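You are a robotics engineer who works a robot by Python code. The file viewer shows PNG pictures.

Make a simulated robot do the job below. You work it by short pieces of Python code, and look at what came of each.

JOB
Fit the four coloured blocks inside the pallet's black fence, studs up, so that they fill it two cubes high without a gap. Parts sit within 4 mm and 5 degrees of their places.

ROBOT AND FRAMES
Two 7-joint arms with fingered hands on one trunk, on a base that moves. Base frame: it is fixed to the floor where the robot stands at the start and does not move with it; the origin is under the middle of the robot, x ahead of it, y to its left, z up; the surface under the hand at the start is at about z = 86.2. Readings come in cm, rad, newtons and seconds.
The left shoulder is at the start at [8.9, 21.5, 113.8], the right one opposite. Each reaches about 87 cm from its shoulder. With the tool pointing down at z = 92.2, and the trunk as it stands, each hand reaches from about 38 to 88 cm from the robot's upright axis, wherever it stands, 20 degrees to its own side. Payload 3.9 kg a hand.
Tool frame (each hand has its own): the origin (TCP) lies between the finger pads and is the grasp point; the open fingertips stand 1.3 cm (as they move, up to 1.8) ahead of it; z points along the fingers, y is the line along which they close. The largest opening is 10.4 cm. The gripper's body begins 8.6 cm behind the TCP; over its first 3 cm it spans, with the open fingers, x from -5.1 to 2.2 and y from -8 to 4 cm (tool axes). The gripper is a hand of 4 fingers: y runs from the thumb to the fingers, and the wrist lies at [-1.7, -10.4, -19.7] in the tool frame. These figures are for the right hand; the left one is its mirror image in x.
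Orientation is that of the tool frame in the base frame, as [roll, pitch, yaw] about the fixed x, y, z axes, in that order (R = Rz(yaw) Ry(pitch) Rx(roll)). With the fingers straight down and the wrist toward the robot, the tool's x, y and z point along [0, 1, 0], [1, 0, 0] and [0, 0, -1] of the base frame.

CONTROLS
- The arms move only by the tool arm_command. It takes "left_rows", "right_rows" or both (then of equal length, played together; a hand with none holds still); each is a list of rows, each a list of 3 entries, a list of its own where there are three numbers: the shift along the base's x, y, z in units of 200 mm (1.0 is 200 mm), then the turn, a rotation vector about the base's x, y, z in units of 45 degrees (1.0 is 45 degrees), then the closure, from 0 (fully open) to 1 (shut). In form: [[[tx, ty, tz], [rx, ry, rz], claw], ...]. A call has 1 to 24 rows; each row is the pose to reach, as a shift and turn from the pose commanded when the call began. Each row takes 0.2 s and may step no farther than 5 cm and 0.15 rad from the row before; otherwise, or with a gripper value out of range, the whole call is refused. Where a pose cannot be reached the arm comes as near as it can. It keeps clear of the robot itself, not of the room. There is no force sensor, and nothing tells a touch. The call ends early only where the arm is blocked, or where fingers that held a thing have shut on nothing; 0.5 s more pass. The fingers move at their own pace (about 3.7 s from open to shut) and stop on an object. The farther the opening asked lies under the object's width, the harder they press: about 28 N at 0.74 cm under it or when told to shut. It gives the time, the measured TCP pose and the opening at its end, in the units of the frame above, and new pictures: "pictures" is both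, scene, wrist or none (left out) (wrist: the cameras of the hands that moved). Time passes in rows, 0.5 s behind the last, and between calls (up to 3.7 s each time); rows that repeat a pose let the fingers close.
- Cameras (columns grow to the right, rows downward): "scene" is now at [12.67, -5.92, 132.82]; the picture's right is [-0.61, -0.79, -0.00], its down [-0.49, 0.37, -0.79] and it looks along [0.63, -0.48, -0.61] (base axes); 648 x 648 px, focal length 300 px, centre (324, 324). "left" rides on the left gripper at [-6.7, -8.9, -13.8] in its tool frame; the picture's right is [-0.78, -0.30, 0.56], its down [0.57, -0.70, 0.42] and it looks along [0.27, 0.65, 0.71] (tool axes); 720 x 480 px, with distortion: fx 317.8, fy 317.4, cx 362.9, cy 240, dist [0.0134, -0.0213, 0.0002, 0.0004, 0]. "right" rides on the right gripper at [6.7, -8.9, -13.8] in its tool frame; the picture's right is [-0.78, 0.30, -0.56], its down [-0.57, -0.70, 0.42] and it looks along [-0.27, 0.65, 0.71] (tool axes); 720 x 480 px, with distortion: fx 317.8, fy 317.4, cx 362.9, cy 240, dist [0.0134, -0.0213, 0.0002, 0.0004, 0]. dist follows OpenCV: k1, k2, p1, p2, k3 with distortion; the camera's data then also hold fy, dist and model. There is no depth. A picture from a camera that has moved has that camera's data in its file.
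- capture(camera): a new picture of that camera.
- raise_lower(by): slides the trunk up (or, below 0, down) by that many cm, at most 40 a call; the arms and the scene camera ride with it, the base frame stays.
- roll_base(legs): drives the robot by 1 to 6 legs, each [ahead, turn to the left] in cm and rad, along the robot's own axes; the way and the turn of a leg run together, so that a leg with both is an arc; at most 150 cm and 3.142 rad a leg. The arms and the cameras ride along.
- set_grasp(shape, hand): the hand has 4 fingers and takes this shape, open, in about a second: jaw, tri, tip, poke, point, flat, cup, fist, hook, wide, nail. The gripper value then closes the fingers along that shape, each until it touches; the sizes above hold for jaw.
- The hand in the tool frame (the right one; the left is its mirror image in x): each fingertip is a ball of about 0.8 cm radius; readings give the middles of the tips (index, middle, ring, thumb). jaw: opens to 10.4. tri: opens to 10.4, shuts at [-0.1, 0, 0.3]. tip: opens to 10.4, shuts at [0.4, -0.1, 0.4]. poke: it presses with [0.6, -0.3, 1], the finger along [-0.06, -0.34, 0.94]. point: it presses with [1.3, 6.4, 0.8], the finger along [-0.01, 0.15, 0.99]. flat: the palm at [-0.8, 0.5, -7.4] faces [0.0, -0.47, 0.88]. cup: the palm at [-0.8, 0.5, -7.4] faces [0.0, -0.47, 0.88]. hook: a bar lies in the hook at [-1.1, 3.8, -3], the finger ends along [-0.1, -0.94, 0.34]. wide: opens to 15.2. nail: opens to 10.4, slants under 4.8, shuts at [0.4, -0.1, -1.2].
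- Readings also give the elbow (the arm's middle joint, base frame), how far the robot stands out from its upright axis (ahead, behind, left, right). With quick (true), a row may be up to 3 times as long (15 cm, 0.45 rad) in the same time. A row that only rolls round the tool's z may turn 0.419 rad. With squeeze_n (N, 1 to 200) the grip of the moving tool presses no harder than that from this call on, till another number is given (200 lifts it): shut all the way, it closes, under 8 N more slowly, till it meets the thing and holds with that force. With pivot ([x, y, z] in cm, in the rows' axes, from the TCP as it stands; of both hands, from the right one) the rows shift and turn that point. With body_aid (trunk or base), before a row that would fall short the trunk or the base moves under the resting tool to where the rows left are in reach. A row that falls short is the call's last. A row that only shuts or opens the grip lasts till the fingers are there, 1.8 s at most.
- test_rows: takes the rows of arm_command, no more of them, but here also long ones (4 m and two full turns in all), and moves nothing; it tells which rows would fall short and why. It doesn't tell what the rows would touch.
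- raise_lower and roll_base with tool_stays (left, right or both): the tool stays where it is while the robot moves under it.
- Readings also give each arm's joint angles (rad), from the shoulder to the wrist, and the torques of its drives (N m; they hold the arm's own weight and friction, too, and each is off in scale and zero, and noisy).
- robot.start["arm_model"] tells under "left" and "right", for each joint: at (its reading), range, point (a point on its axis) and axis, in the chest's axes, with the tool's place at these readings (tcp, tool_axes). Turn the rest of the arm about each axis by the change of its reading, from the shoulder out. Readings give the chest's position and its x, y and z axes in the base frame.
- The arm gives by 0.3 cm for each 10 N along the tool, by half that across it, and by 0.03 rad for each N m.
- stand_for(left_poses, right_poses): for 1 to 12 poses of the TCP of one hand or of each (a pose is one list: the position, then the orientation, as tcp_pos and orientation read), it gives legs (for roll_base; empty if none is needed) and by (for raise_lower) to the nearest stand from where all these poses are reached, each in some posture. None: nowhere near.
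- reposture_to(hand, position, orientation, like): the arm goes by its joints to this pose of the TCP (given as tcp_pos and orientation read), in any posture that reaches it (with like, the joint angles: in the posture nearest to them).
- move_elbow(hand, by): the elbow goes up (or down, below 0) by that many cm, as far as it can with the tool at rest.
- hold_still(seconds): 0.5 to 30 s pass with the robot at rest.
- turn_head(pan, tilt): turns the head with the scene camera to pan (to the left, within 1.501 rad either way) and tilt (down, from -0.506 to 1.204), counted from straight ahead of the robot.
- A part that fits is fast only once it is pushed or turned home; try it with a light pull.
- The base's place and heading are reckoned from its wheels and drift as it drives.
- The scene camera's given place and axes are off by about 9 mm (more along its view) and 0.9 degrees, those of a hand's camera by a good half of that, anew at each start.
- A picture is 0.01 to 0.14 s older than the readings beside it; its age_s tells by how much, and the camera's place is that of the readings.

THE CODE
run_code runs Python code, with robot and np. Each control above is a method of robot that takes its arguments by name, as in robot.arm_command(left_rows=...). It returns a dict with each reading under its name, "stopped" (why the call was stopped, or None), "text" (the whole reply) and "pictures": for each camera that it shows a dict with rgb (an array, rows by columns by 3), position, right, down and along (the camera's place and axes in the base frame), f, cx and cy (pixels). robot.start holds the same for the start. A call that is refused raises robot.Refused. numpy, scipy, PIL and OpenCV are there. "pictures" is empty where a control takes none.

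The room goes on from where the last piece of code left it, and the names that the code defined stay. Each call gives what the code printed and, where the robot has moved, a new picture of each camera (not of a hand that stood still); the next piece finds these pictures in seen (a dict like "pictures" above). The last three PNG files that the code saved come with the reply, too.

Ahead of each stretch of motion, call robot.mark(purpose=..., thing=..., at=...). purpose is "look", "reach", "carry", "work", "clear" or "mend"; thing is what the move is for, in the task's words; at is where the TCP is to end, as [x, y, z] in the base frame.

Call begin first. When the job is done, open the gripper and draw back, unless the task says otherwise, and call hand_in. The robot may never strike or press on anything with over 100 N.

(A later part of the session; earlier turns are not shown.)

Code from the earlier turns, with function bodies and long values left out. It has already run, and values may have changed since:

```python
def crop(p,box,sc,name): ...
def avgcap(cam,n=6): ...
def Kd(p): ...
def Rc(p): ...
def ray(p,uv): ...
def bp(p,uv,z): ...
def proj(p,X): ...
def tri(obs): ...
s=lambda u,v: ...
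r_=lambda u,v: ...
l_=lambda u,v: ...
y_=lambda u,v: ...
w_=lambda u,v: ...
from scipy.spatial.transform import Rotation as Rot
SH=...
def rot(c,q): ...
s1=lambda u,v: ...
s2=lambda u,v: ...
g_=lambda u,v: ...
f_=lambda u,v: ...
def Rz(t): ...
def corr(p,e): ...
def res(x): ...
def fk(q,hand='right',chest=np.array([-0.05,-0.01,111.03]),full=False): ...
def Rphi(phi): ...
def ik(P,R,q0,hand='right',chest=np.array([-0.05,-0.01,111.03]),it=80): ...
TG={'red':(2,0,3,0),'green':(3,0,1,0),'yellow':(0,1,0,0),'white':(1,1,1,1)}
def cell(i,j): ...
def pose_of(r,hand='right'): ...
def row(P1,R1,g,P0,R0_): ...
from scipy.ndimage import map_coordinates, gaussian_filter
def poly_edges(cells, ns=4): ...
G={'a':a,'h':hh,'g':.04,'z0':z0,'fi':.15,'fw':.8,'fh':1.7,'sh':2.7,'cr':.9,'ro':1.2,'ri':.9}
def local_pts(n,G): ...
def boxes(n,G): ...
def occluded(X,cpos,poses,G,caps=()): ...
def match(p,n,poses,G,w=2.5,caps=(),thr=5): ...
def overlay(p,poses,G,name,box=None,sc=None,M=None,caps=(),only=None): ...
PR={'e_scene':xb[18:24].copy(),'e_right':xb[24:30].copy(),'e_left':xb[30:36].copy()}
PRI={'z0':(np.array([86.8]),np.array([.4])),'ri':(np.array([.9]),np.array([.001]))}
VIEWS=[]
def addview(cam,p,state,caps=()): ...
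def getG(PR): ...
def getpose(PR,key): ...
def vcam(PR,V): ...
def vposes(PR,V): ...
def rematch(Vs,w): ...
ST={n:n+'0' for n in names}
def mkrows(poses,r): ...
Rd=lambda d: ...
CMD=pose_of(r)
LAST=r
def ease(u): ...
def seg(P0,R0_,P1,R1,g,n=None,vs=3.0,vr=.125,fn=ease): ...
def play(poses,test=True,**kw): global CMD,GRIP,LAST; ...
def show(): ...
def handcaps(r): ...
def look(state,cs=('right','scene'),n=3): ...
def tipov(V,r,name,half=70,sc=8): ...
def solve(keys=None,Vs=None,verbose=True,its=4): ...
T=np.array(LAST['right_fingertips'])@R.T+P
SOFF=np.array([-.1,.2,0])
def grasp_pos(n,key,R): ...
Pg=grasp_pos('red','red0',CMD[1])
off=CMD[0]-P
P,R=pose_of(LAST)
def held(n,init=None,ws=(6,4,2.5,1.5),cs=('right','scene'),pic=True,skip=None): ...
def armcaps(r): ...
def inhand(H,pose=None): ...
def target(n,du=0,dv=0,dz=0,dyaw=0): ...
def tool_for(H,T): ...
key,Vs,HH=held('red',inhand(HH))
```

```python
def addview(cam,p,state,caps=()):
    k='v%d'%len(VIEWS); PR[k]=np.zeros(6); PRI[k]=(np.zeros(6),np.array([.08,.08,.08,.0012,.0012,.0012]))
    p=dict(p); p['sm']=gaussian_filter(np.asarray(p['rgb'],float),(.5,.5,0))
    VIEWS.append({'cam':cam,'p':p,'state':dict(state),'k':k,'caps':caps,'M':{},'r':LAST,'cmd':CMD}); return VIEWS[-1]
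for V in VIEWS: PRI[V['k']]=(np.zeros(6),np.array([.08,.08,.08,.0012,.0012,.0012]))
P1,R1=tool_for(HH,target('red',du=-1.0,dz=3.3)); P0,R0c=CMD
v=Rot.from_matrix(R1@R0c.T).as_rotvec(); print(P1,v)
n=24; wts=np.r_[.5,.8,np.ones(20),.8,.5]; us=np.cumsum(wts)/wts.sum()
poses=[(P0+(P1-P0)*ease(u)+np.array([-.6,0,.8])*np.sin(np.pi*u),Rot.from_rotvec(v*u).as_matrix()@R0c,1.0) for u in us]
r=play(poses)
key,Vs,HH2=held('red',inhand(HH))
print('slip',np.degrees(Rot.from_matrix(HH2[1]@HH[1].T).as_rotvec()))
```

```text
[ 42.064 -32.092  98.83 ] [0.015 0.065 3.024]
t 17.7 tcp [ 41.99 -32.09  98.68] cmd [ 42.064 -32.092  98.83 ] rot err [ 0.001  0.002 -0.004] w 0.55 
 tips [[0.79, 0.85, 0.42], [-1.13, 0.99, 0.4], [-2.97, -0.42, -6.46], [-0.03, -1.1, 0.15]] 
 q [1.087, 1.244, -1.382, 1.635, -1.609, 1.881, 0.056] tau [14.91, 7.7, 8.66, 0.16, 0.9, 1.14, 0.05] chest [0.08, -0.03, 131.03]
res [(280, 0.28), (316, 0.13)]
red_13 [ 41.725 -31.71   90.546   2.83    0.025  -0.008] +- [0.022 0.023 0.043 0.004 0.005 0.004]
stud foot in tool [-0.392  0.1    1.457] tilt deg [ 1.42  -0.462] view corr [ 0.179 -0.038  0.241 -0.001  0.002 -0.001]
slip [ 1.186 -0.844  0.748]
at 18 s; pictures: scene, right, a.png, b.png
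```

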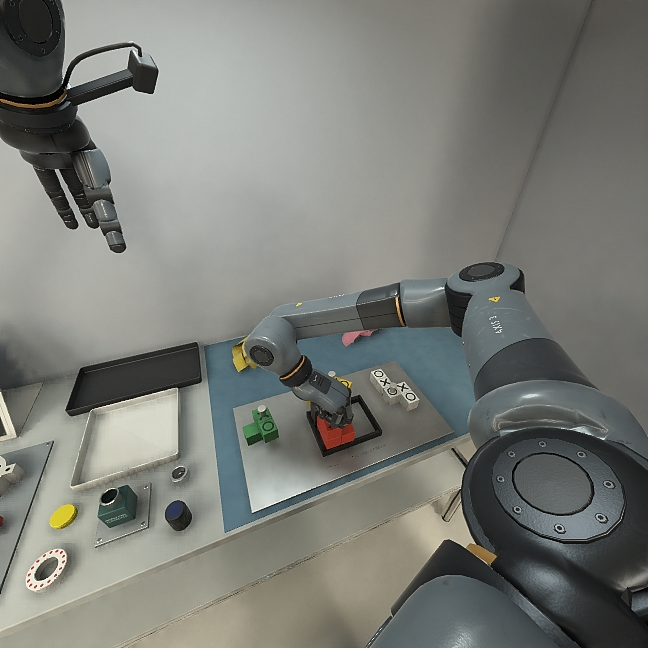

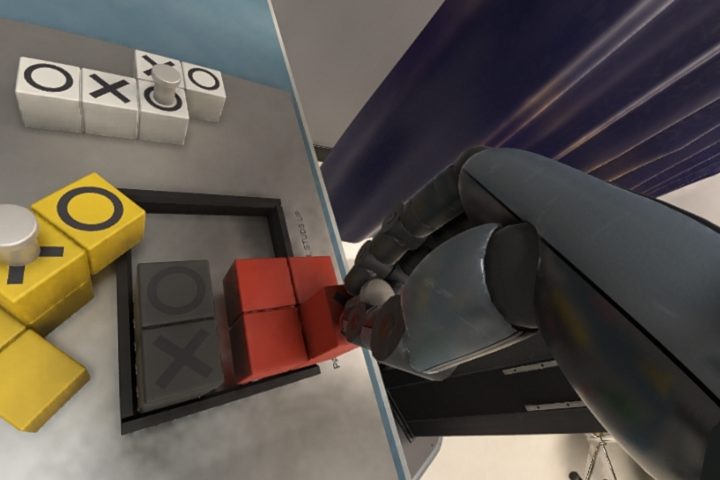

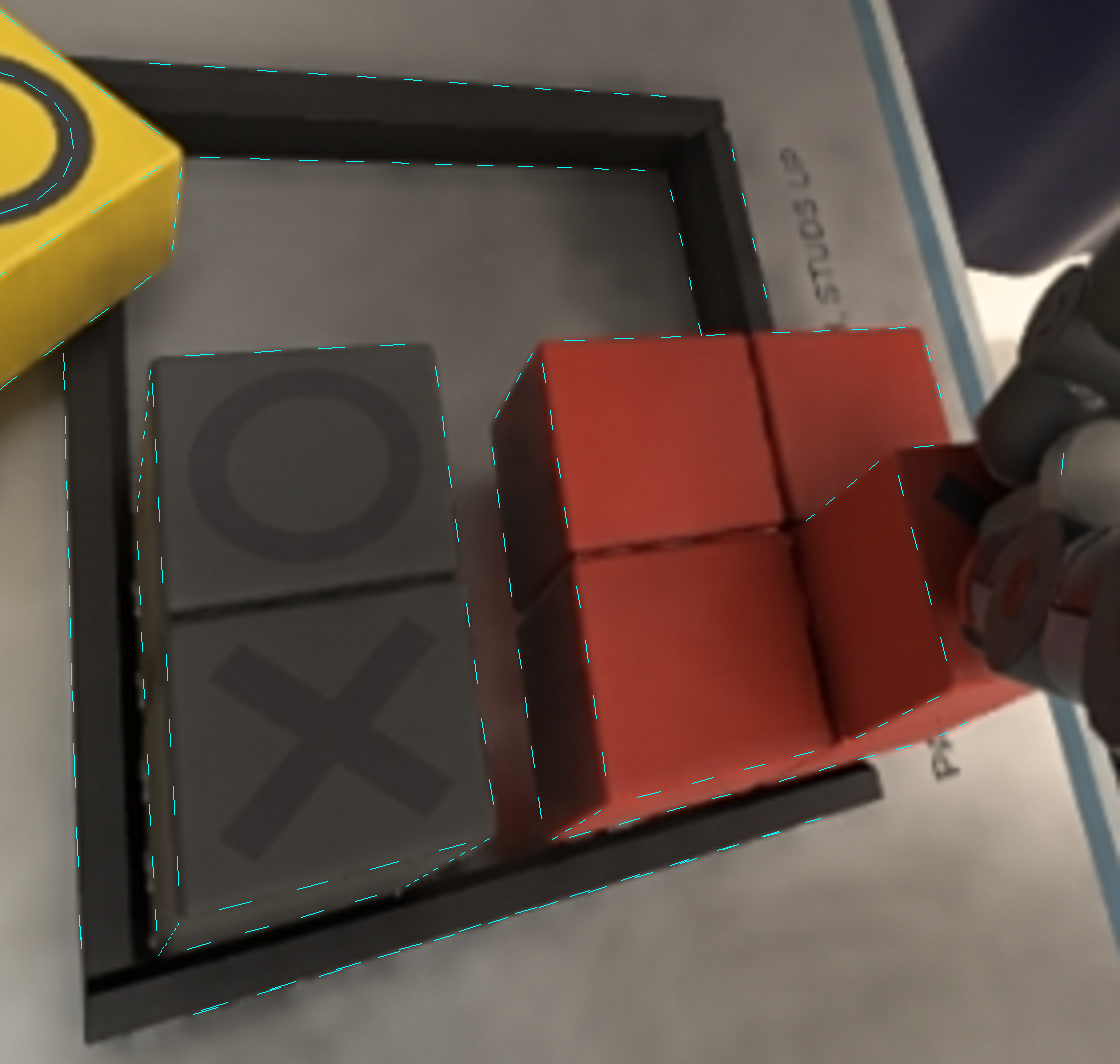

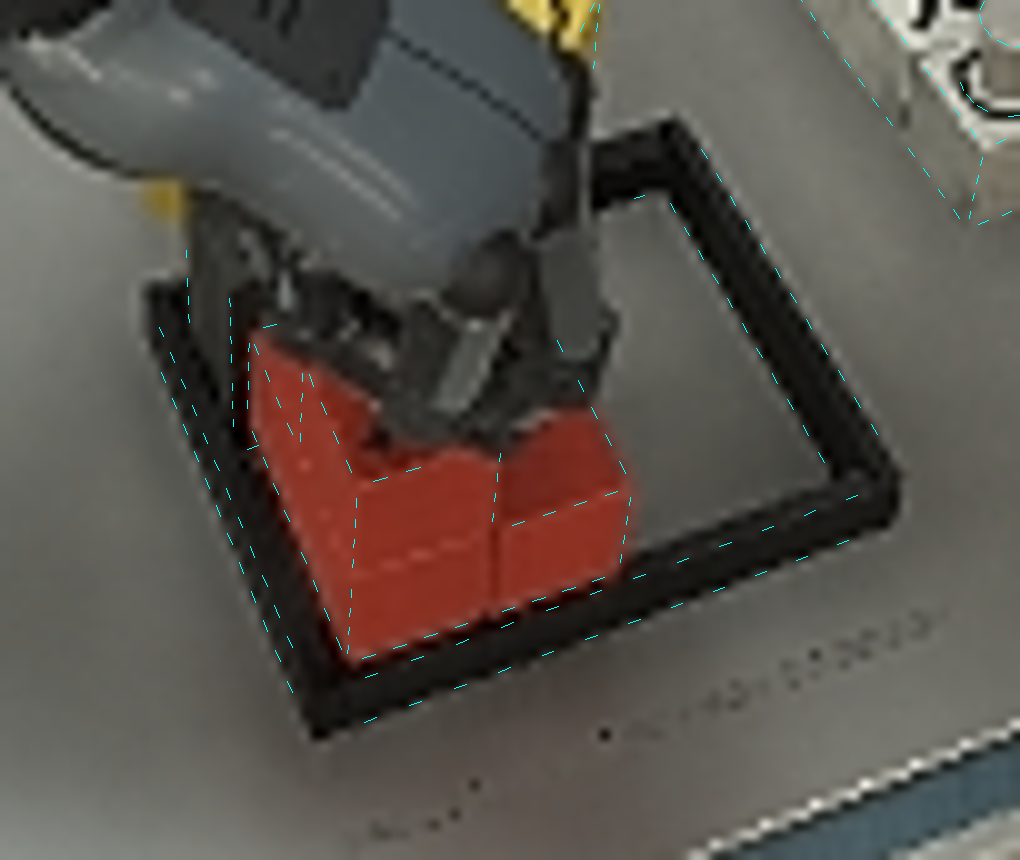

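```python
for w in (3,2,1.5):
    for V in VIEWS: rematch([V],w if V['cam']=='right' else 1.5)
    solve(verbose=(w==1.5),its=3)
def rel(n,key):
    t,Rb=getpose(PR,key); T,RT=target(n); Rp=getpose(PR,'dark0')[1]; c=np.mean(SH[n],0)*PR['a'][0]; c[2]=0
    print(n,'offset (pallet axes) at stud',Rp.T@(t-T),'at middle',Rp.T@(t+Rb@c-T-RT@c),'rot deg',np.degrees(Rp.T@Rot.from_matrix(Rb@RT.T).as_rotvec()))
rel('red',key)
for V in VIEWS:
    if V['cam']=='right': print(V['k'],Rc(V['p'])@PR[V['k']][:3],PR[V['k']][3:], (V['cmd'][0]-pose_of(V['r'])[0]) if 'r' in V else '')
overlay(vcam(PR,Vs[0]),vposes(PR,Vs[0]),getG(PR),'a.png',caps=Vs[0]['caps'])
```

```text
res [(54, 0.12), (119, 0.11), (66, 0.09), (118, 0.09), (281, 0.24), (314, 0.13)]
e_scene [ 0.504 -0.331  0.505  0.01   0.012  0.005] +- [0.127 0.111 0.144 0.001 0.002 0.002]
e_right [ 0.179 -0.025  0.935 -0.015 -0.012 -0.005] +- [0.053 0.051 0.076 0.002 0.001 0.002]
e_left [ 0.078  0.066  0.637 -0.004 -0.009  0.   ] +- [0.137 0.132 0.131 0.003 0.003 0.003]
a [3.394] +- [0.009]
h [3.342] +- [0.011]
g [0.066] +- [0.003]
z0 [87.06] +- [0.089]
fi [0.064] +- [0.014]
fw [0.765] +- [0.017]
fh [1.93] +- [0.029]
sh [2.507] +- [0.013]
cr [0.923] +- [0.006]
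ro [1.304] +- [0.011]
ri [0.9] +- [0.001]
dark0 [ 40.04  -42.035  -0.294] +- [0.052 0.05  0.003]
red0 [ 44.446 -24.722  -0.13 ] +- [0.043 0.031 0.003]
green0 [ 55.098 -22.191  -0.17 ] +- [0.058 0.044 0.003]
yellow0 [ 53.512 -41.536   0.455] +- [0.06  0.054 0.003]
white0 [ 42.895 -53.718  -0.265] +- [0.072 0.072 0.003]
red_9 [ 44.415 -24.735  86.989  -0.147   0.01    0.007] +- [0.054 0.044 0.109 0.005 0.006 0.004]
red_11 [ 44.459 -25.246  90.5    -0.176  -0.046   0.008] +- [0.055 0.045 0.107 0.005 0.006 0.004]
red_13 [ 41.834 -31.744  90.434   2.831   0.025  -0.008] +- [0.047 0.041 0.096 0.005 0.005 0.004]
red offset (pallet axes) at stud [-1.266  0.186  3.374] at middle [-1.288  0.165  3.338] rot deg [ 1.515 -0.022 -0.919]
v1 [-0.037 -0.029  0.039] [-0.001 -0.001  0.   ] 
v5 [-0.001 -0.036 -0.035] [ 0. -0. -0.] 
v7 [-0.059  0.034 -0.003] [ 0. -0.  0.] 
v9 [-0.052 -0.028 -0.036] [-0. -0.  0.] 
v11 [0.113 0.085 0.061] [0.001 0.001 0.   ] 
v13 [-0.05   0.01  -0.043] [-0.001  0.001 -0.   ] [ 0.074 -0.002  0.15 ]
at 18 s; pictures: a.png
```

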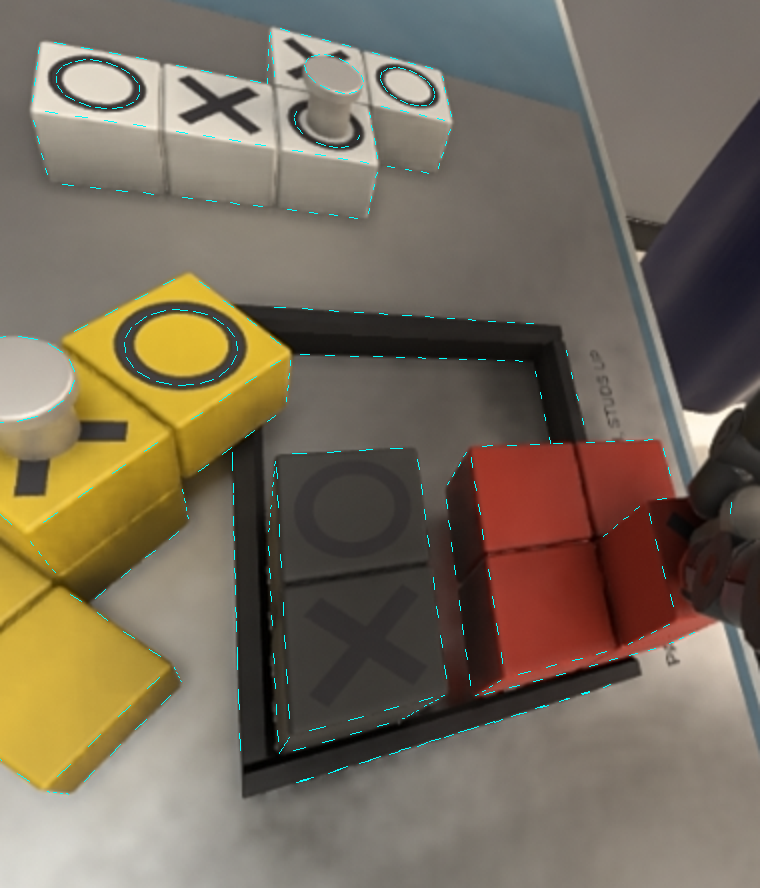

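```python
def Hcmd(key): t,Rb=getpose(PR,key); P,R=CMD; return R.T@(t-P),R.T@Rb
def step(n,key,tg,nrows=None,measure=True,**kw):
    H=Hcmd(key); poses=[]; cur=CMD
    for T,nr in zip(tg,nrows):
        nx=tool_for(H,T); poses+=seg(*cur,*nx,1.0,n=nr); cur=nx
    r=play(poses,**kw)
    if r is None: return key,None
    k,Vs,H2=held(n,inhand(H,CMD),ws=(4,2.5,1.5)); rel(n,k); print('slip',np.degrees(Rot.from_matrix(Hcmd(k)[1]@H[1].T).as_rotvec()))
    return k,Vs
key,Vs=step('red',key,[target('red',du=-.05,dv=-.1,dz=2.15)],[4])
```

```text
t 19.2 tcp [ 43.1  -32.5   97.58] cmd [ 43.217 -32.503  97.61 ] rot err [-0.    -0.    -0.002] w 0.55 
 tips [[0.79, 0.85, 0.42], [-1.13, 0.99, 0.4], [-2.97, -0.42, -6.46], [-0.03, -1.1, 0.15]] 
 q [1.148, 1.199, -1.48, 1.569, -1.611, 1.848, 0.031] tau [14.93, 7.78, 8.6, -0.07, 0.81, 1.18, 0.08] chest [-0.03, -0.05, 131.09]
res [(265, 0.24), (328, 0.13)]
red_15 [ 42.926 -32.324  89.228   2.849   0.002  -0.006] +- [0.036 0.028 0.046 0.006 0.006 0.006]
stud foot in tool [-0.326 -0.006  1.657] tilt deg [ 0.128 -0.319] view corr [-0.117  0.018  0.032 -0.     0.001 -0.   ]
red offset (pallet axes) at stud [-0.054 -0.053  2.168] at middle [-0.051 -0.05   2.169] rot deg [ 0.214 -0.268  0.115]
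slip [ 0.34   0.08  -0.096]
at 19 s; pictures: scene, right, a.png, b.png
```

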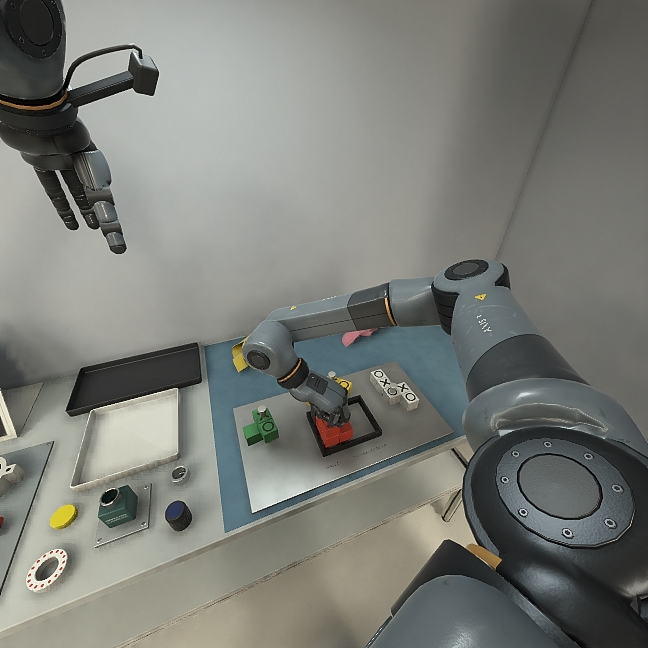

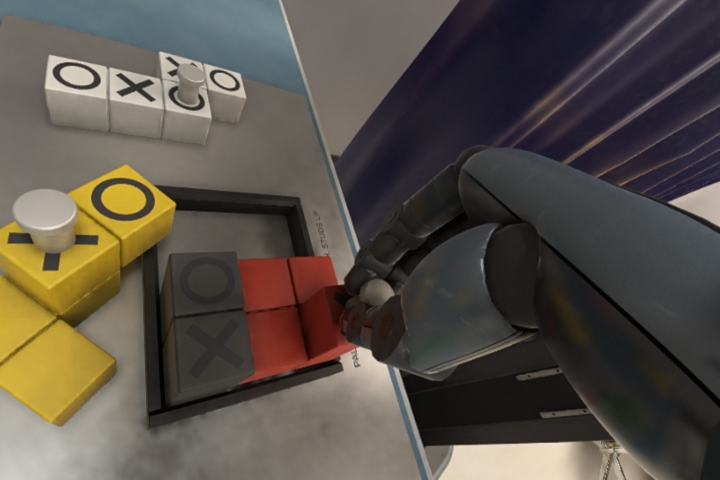

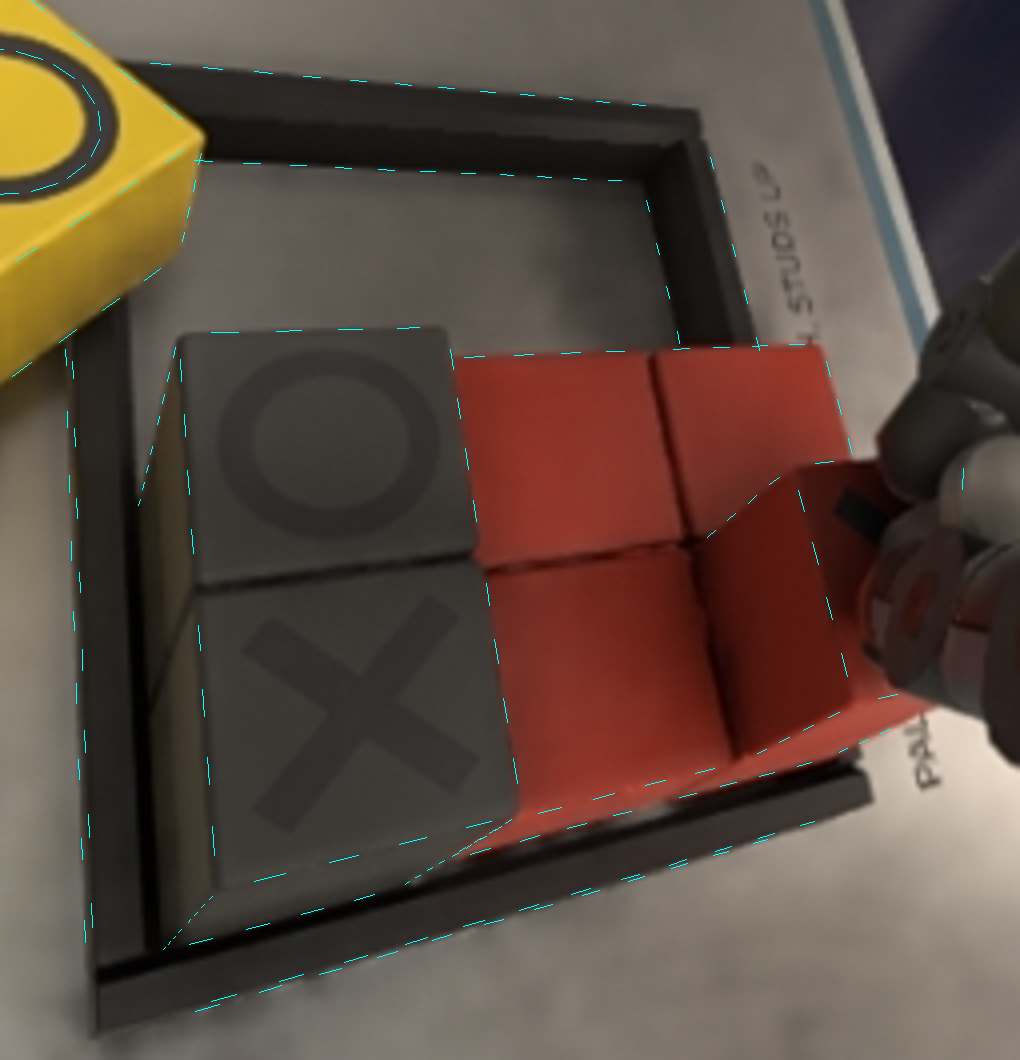

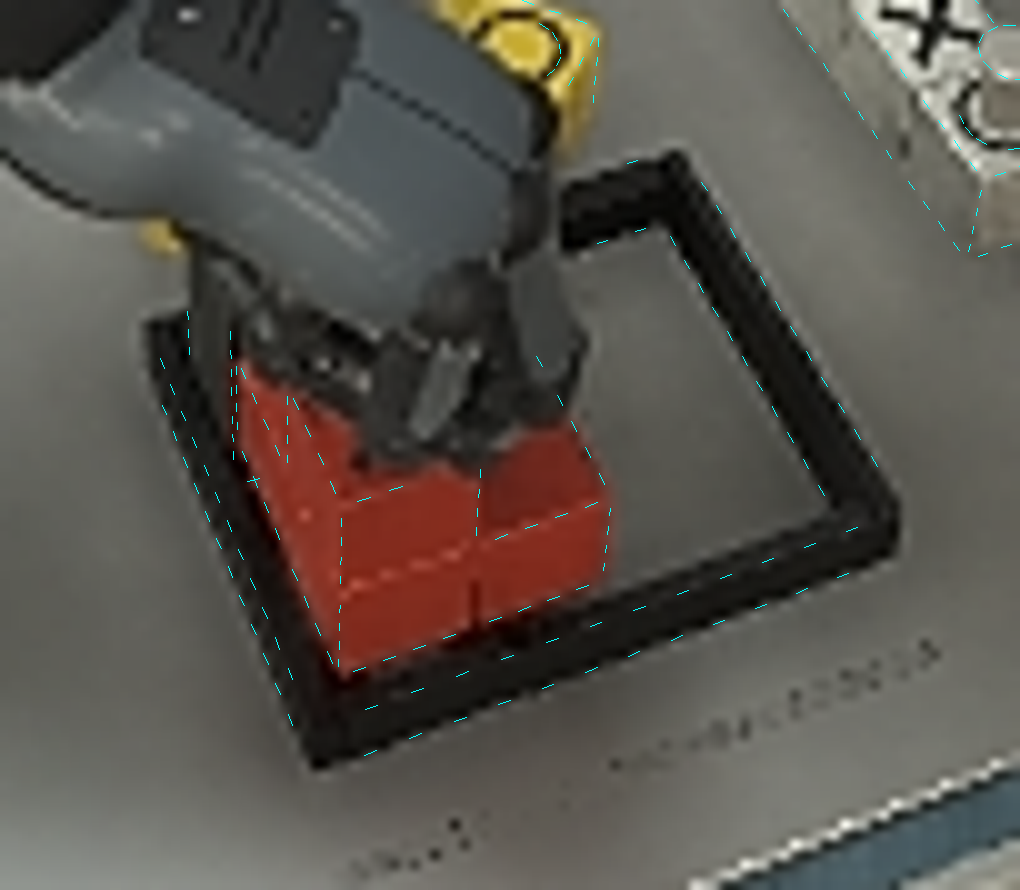

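```python
key,Vs=step('red',key,[target('red',du=-.03,dv=-.02,dz=1.0),target('red',du=-.04,dv=.06,dz=-.03)],[3,3])
```

```text
t 20.7 tcp [ 43.16 -32.35  95.34] cmd [ 43.309 -32.381  95.411] rot err [-0.002 -0.001 -0.002] w 0.55 
 tips [[0.79, 0.85, 0.42], [-1.13, 0.99, 0.4], [-2.97, -0.42, -6.46], [-0.03, -1.1, 0.15]] 
 q [1.122, 1.155, -1.494, 1.522, -1.632, 1.822, 0.03] tau [15.55, 7.79, 8.11, 0.19, 0.83, 1.09, 0.02] chest [-0.02, -0.05, 131.1]
res [(272, 0.29), (313, 0.14)]
red_17 [ 43.021 -32.276  87.016   2.84   -0.007  -0.01 ] +- [0.049 0.031 0.051 0.007 0.006 0.006]
stud foot in tool [-0.292  0.004  1.632] tilt deg [-0.422 -0.584] view corr [ 0.102 -0.035 -0.027 -0.     0.001 -0.001]
red offset (pallet axes) at stud [ 0.023  0.021 -0.044] at middle [ 0.013  0.011 -0.023] rot deg [-0.232 -0.682 -0.419]
slip [0.231 0.649 0.47 ]
at 21 s; pictures: scene, right, a.png, b.png
```

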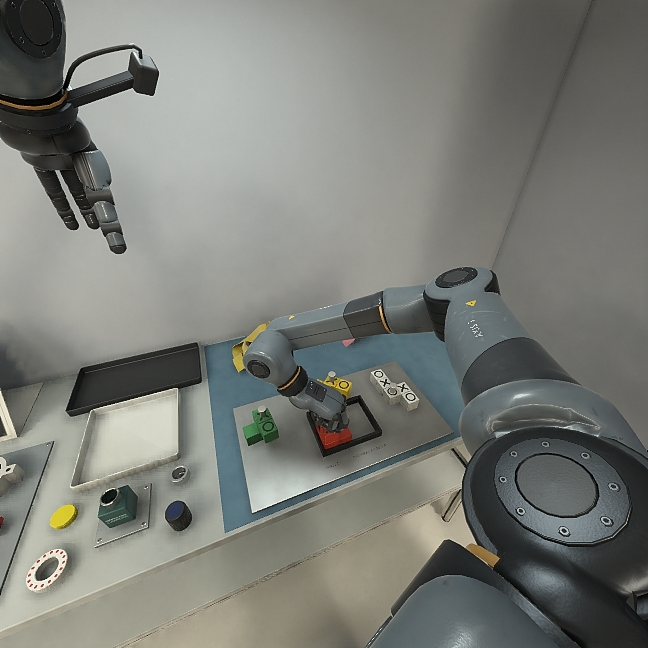

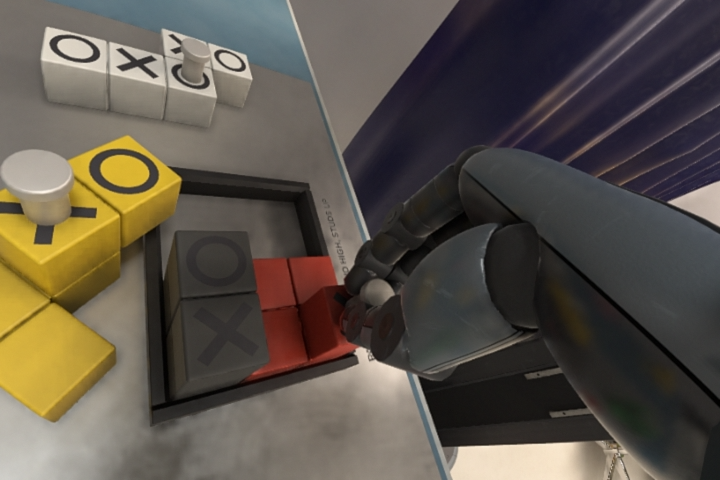

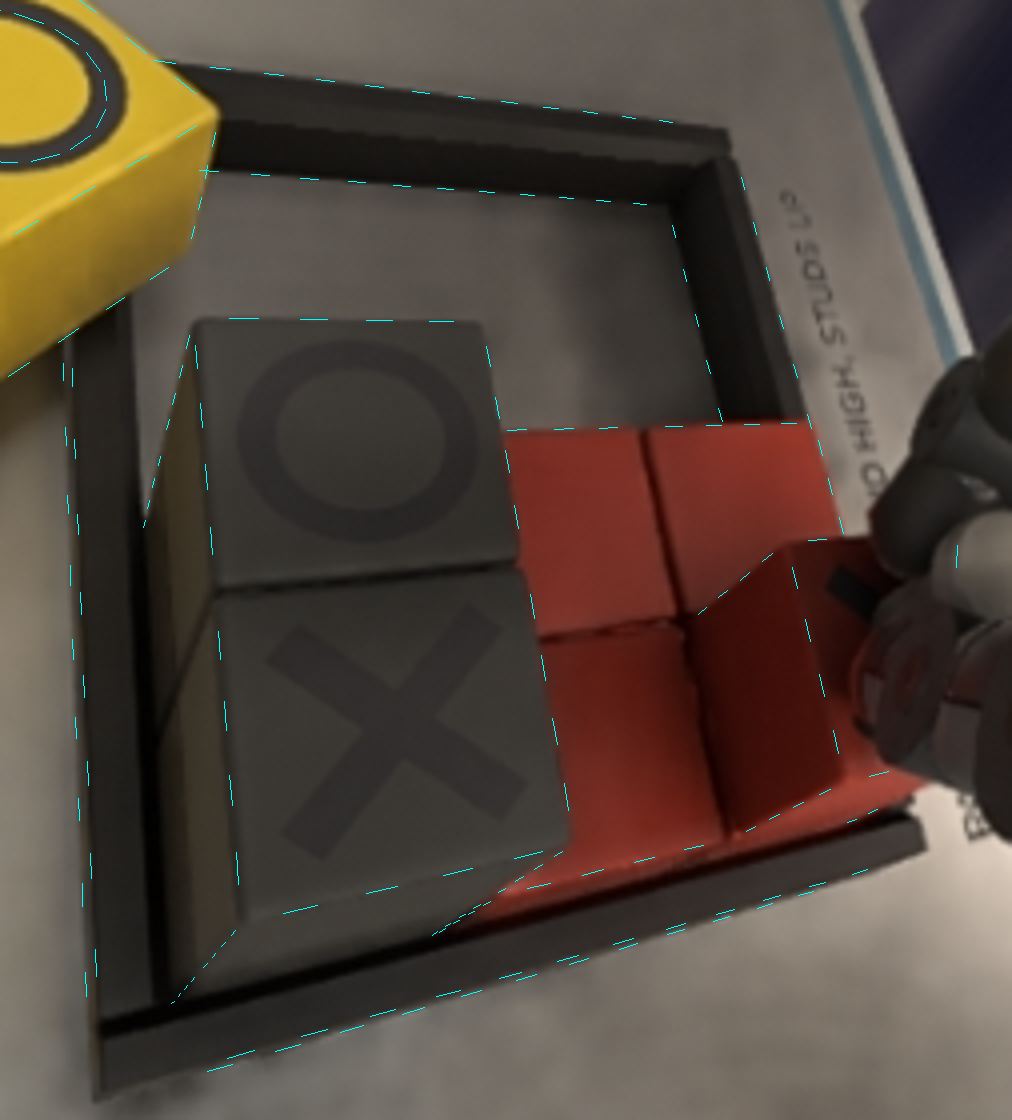

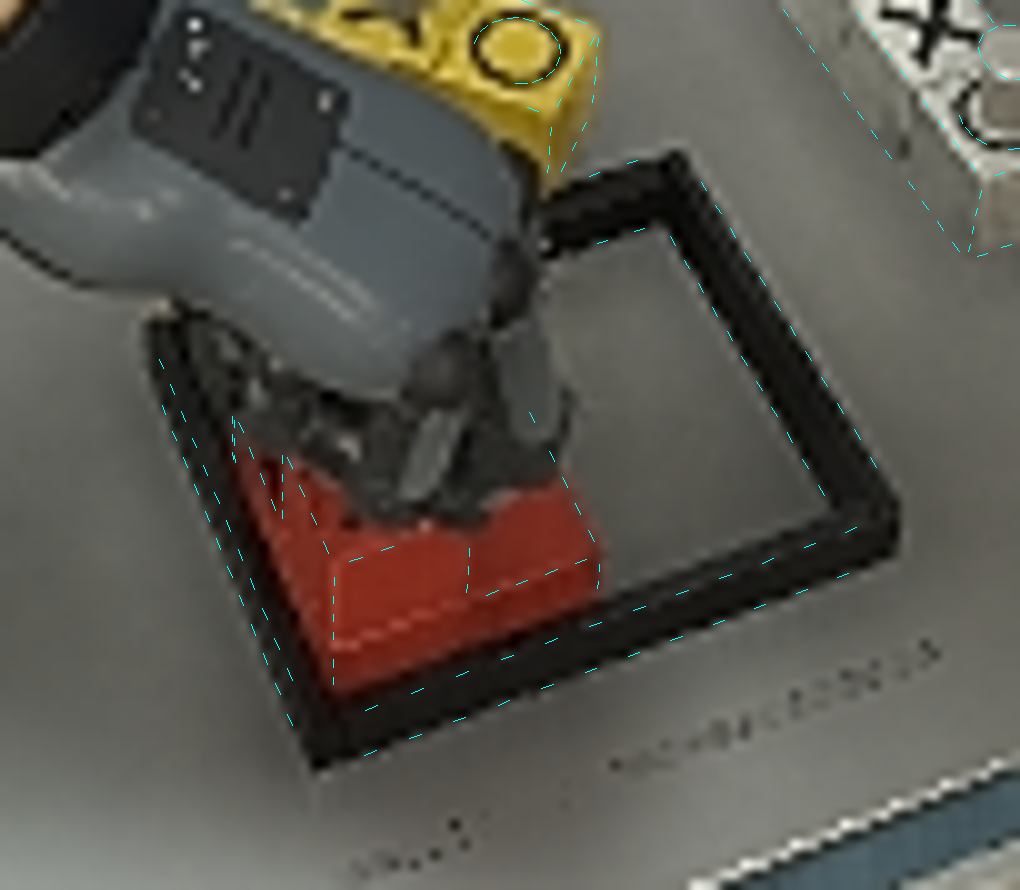

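```python
robot.mark(purpose="clear",thing="red block",at=[float(z) for z in CMD[0]+[0,0,4]])
P0,R0c=CMD
r=play([(P0,R0c,.69)]+seg(P0,R0c,P0+[0,0,4],R0c,.69,n=3))
Rg=Rd(170); Pg=grasp_pos('green','green0',Rg); OFF=np.array([.12,0,.05])
robot.mark(purpose="reach",thing="green block",at=[float(z) for z in Pg])
P0,R0c=CMD
poses=seg(P0,R0c,Pg+OFF+[0,0,3.6],Rg,.69,n=9)
poses=[(p+[0,0,1.2*np.sin(np.pi*(i+1)/9)],R,g) for i,(p,R,g) in enumerate(poses)]
r=play(poses)
def settle(n,key):
    PR[n+'1']=PR[key][[0,1,3]].copy(); ST[n]=n+'1'
def survey(keys=None,verbose=False):
    Vs=look(ST); Vs[1]['caps']=list(Vs[1]['caps'])+armcaps(LAST)
    for w in (4,2.5,1.5):
        rematch(Vs[:1],w); rematch(Vs[1:],1.5)
        if w>1.5: solve(list(keys or [])+[V['k'] for V in Vs],Vs,verbose=False)
        else: solve(verbose=verbose or ['a','z0']+list(ST.values()),its=3)
    for V,f in zip(Vs,'abc'): overlay(vcam(PR,V),vposes(PR,V),getG(PR),f+'.png',caps=V['caps'])
    V=Vs[0]; Pt=pose_of(LAST)[0]+Rc(V['p'])@PR[V['k']][:3]; print('cmd - true',CMD[0]-Pt)
    return Vs,CMD[0]-Pt
settle('red',key); Vs,off=survey(['red1']); rel('red','red1')
```

```text
t 23.2 tcp [ 43.12 -32.2   99.32] cmd [ 43.309 -32.381  99.411] rot err [-0.003 -0.002 -0.002] w 3.19 
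 tips [[0.89, 2.41, 0.47], [-1.08, 2.42, 0.43], [-2.96, -0.79, -5.38], [0.02, -2.47, 0.23]] 
 q [1.203, 1.22, -1.508, 1.592, -1.576, 1.871, 0.037] tau [13.7, 6.02, 7.95, -0.72, 0.75, 0.83, 0.01] chest [-0.09, -0.01, 131.11]
t 25.4 tcp [ 55.18 -22.25  99.  ] cmd [ 55.397 -22.325  98.944] rot err [ 0.001 -0.002 -0.004] w 3.19 
 tips [[0.89, 2.41, 0.47], [-1.08, 2.42, 0.43], [-2.96, -0.79, -5.38], [0.02, -2.47, 0.23]] 
 q [1.241, 0.761, -1.449, 0.81, -1.197, 1.841, 0.445] tau [18.19, 6.93, 6.65, -0.62, 1.01, 0.6, -0.01] chest [-0.1, -0.02, 131.16]
res [(265, 0.23), (328, 0.13), (272, 0.26), (313, 0.14), (275, 0.2), (399, 0.15)]
a [3.397] +- [0.007]
z0 [87.078] +- [0.076]
dark0 [ 40.042 -42.043  -0.293] +- [0.041 0.04  0.002]
green0 [ 55.077 -22.19   -0.171] +- [0.04  0.035 0.003]
yellow0 [ 53.526 -41.522   0.456] +- [0.044 0.043 0.002]
white0 [ 42.918 -53.717  -0.264] +- [0.061 0.06  0.002]
red1 [ 42.941 -32.233   2.848] +- [0.033 0.028 0.004]
cmd - true [ 0.181 -0.046 -0.047]
red offset (pallet axes) at stud [-0.063  0.038  0.   ] at middle [-0.063  0.037  0.   ] rot deg [ 0.     0.    -0.033]
at 25 s; pictures: scene, right, a.png, b.png
```

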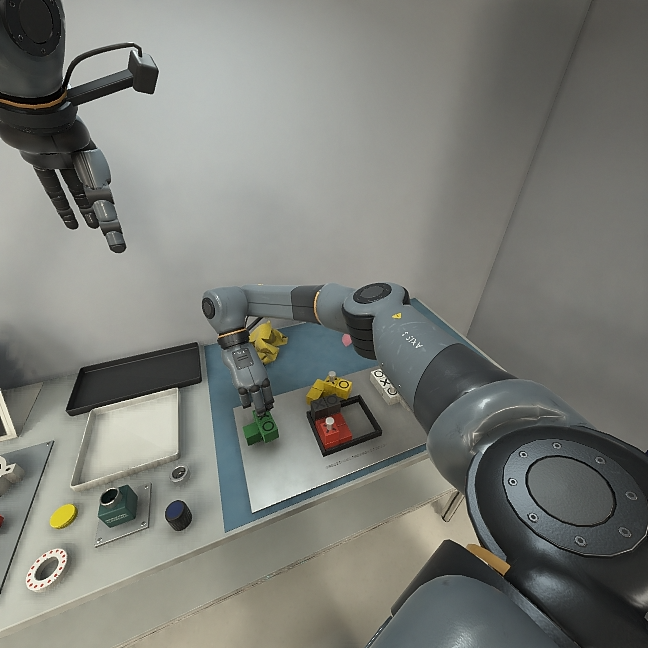

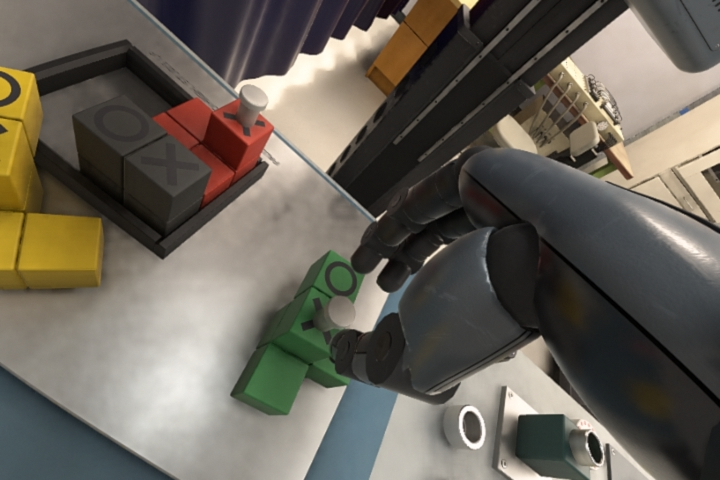

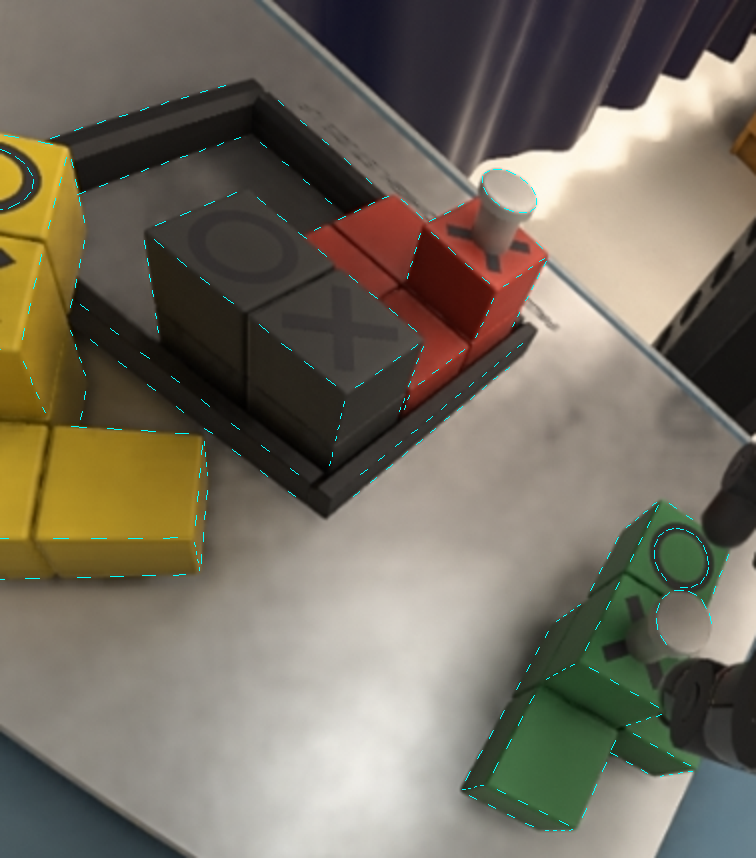

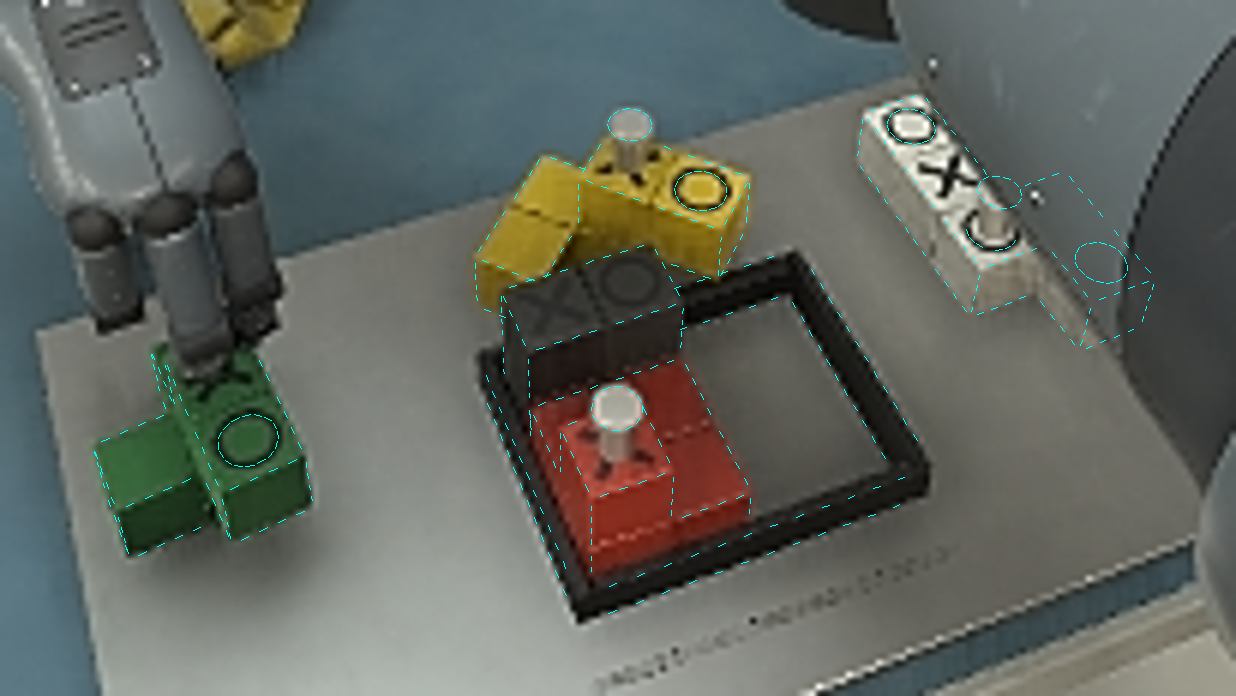

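```python
SOFF=np.array([-.13,.12,0])
Pg=grasp_pos('green','green0',CMD[1])+[.15,-.05,.08]
r=play(seg(*CMD,Pg,CMD[1],.69,n=4)+[(Pg,CMD[1],1.0)],squeeze_n=15)
Hg=Hcmd('green0')
robot.mark(purpose="carry",thing="green block",at=[float(z) for z in tool_for(Hg,target('green'))[0]])
if r['right_grip_width']>.25:
    r=play(seg(*CMD,CMD[0]+[-.5,-.5,6],CMD[1],1.0,n=4))
key,Vs,HH=held('green',inhand(Hg,CMD))
```

```text
t 28.3 tcp [ 55.17 -22.36  95.42] cmd [ 55.322 -22.389  95.393] rot err [ 0.001  0.    -0.003] w 0.62 
 tips [[0.69, 0.91, 0.35], [-1.12, 0.68, 0.31], [-2.98, -0.67, -5.83], [0.04, -1.42, 0.23]] 
 q [1.201, 0.705, -1.466, 0.731, -1.213, 1.801, 0.396] tau [19.34, 6.29, 6.24, -1.12, 1.17, 0.73, 0.02] chest [-0.07, -0.02, 131.16]
t 29.7 tcp [ 54.65 -22.78 101.55] cmd [ 54.822 -22.889 101.393] rot err [ 0.001 -0.002 -0.003] w 0.34 
 tips [[0.68, 0.89, 0.52], [-1.08, 0.72, 0.35], [-2.96, -0.48, -6.39], [0.07, -1.33, 0.23]] 
 q [1.258, 0.827, -1.428, 0.899, -1.189, 1.868, 0.482] tau [19.15, 6.45, 7.59, -0.97, 1.38, 0.99, -0.01] chest [-0.06, -0.02, 131.16]
res [(216, 0.2), (432, 0.16)]
green_21 [ 54.574 -22.704  93.49   -0.171  -0.007  -0.006] +- [0.025 0.026 0.042 0.005 0.005 0.007]
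stud foot in tool [-0.097  0.135  1.375] tilt deg [-0.373 -0.322] view corr [ 0.034 -0.03   0.023 -0.     0.     0.002]
at 30 s; pictures: scene, right, a.png, b.png
```

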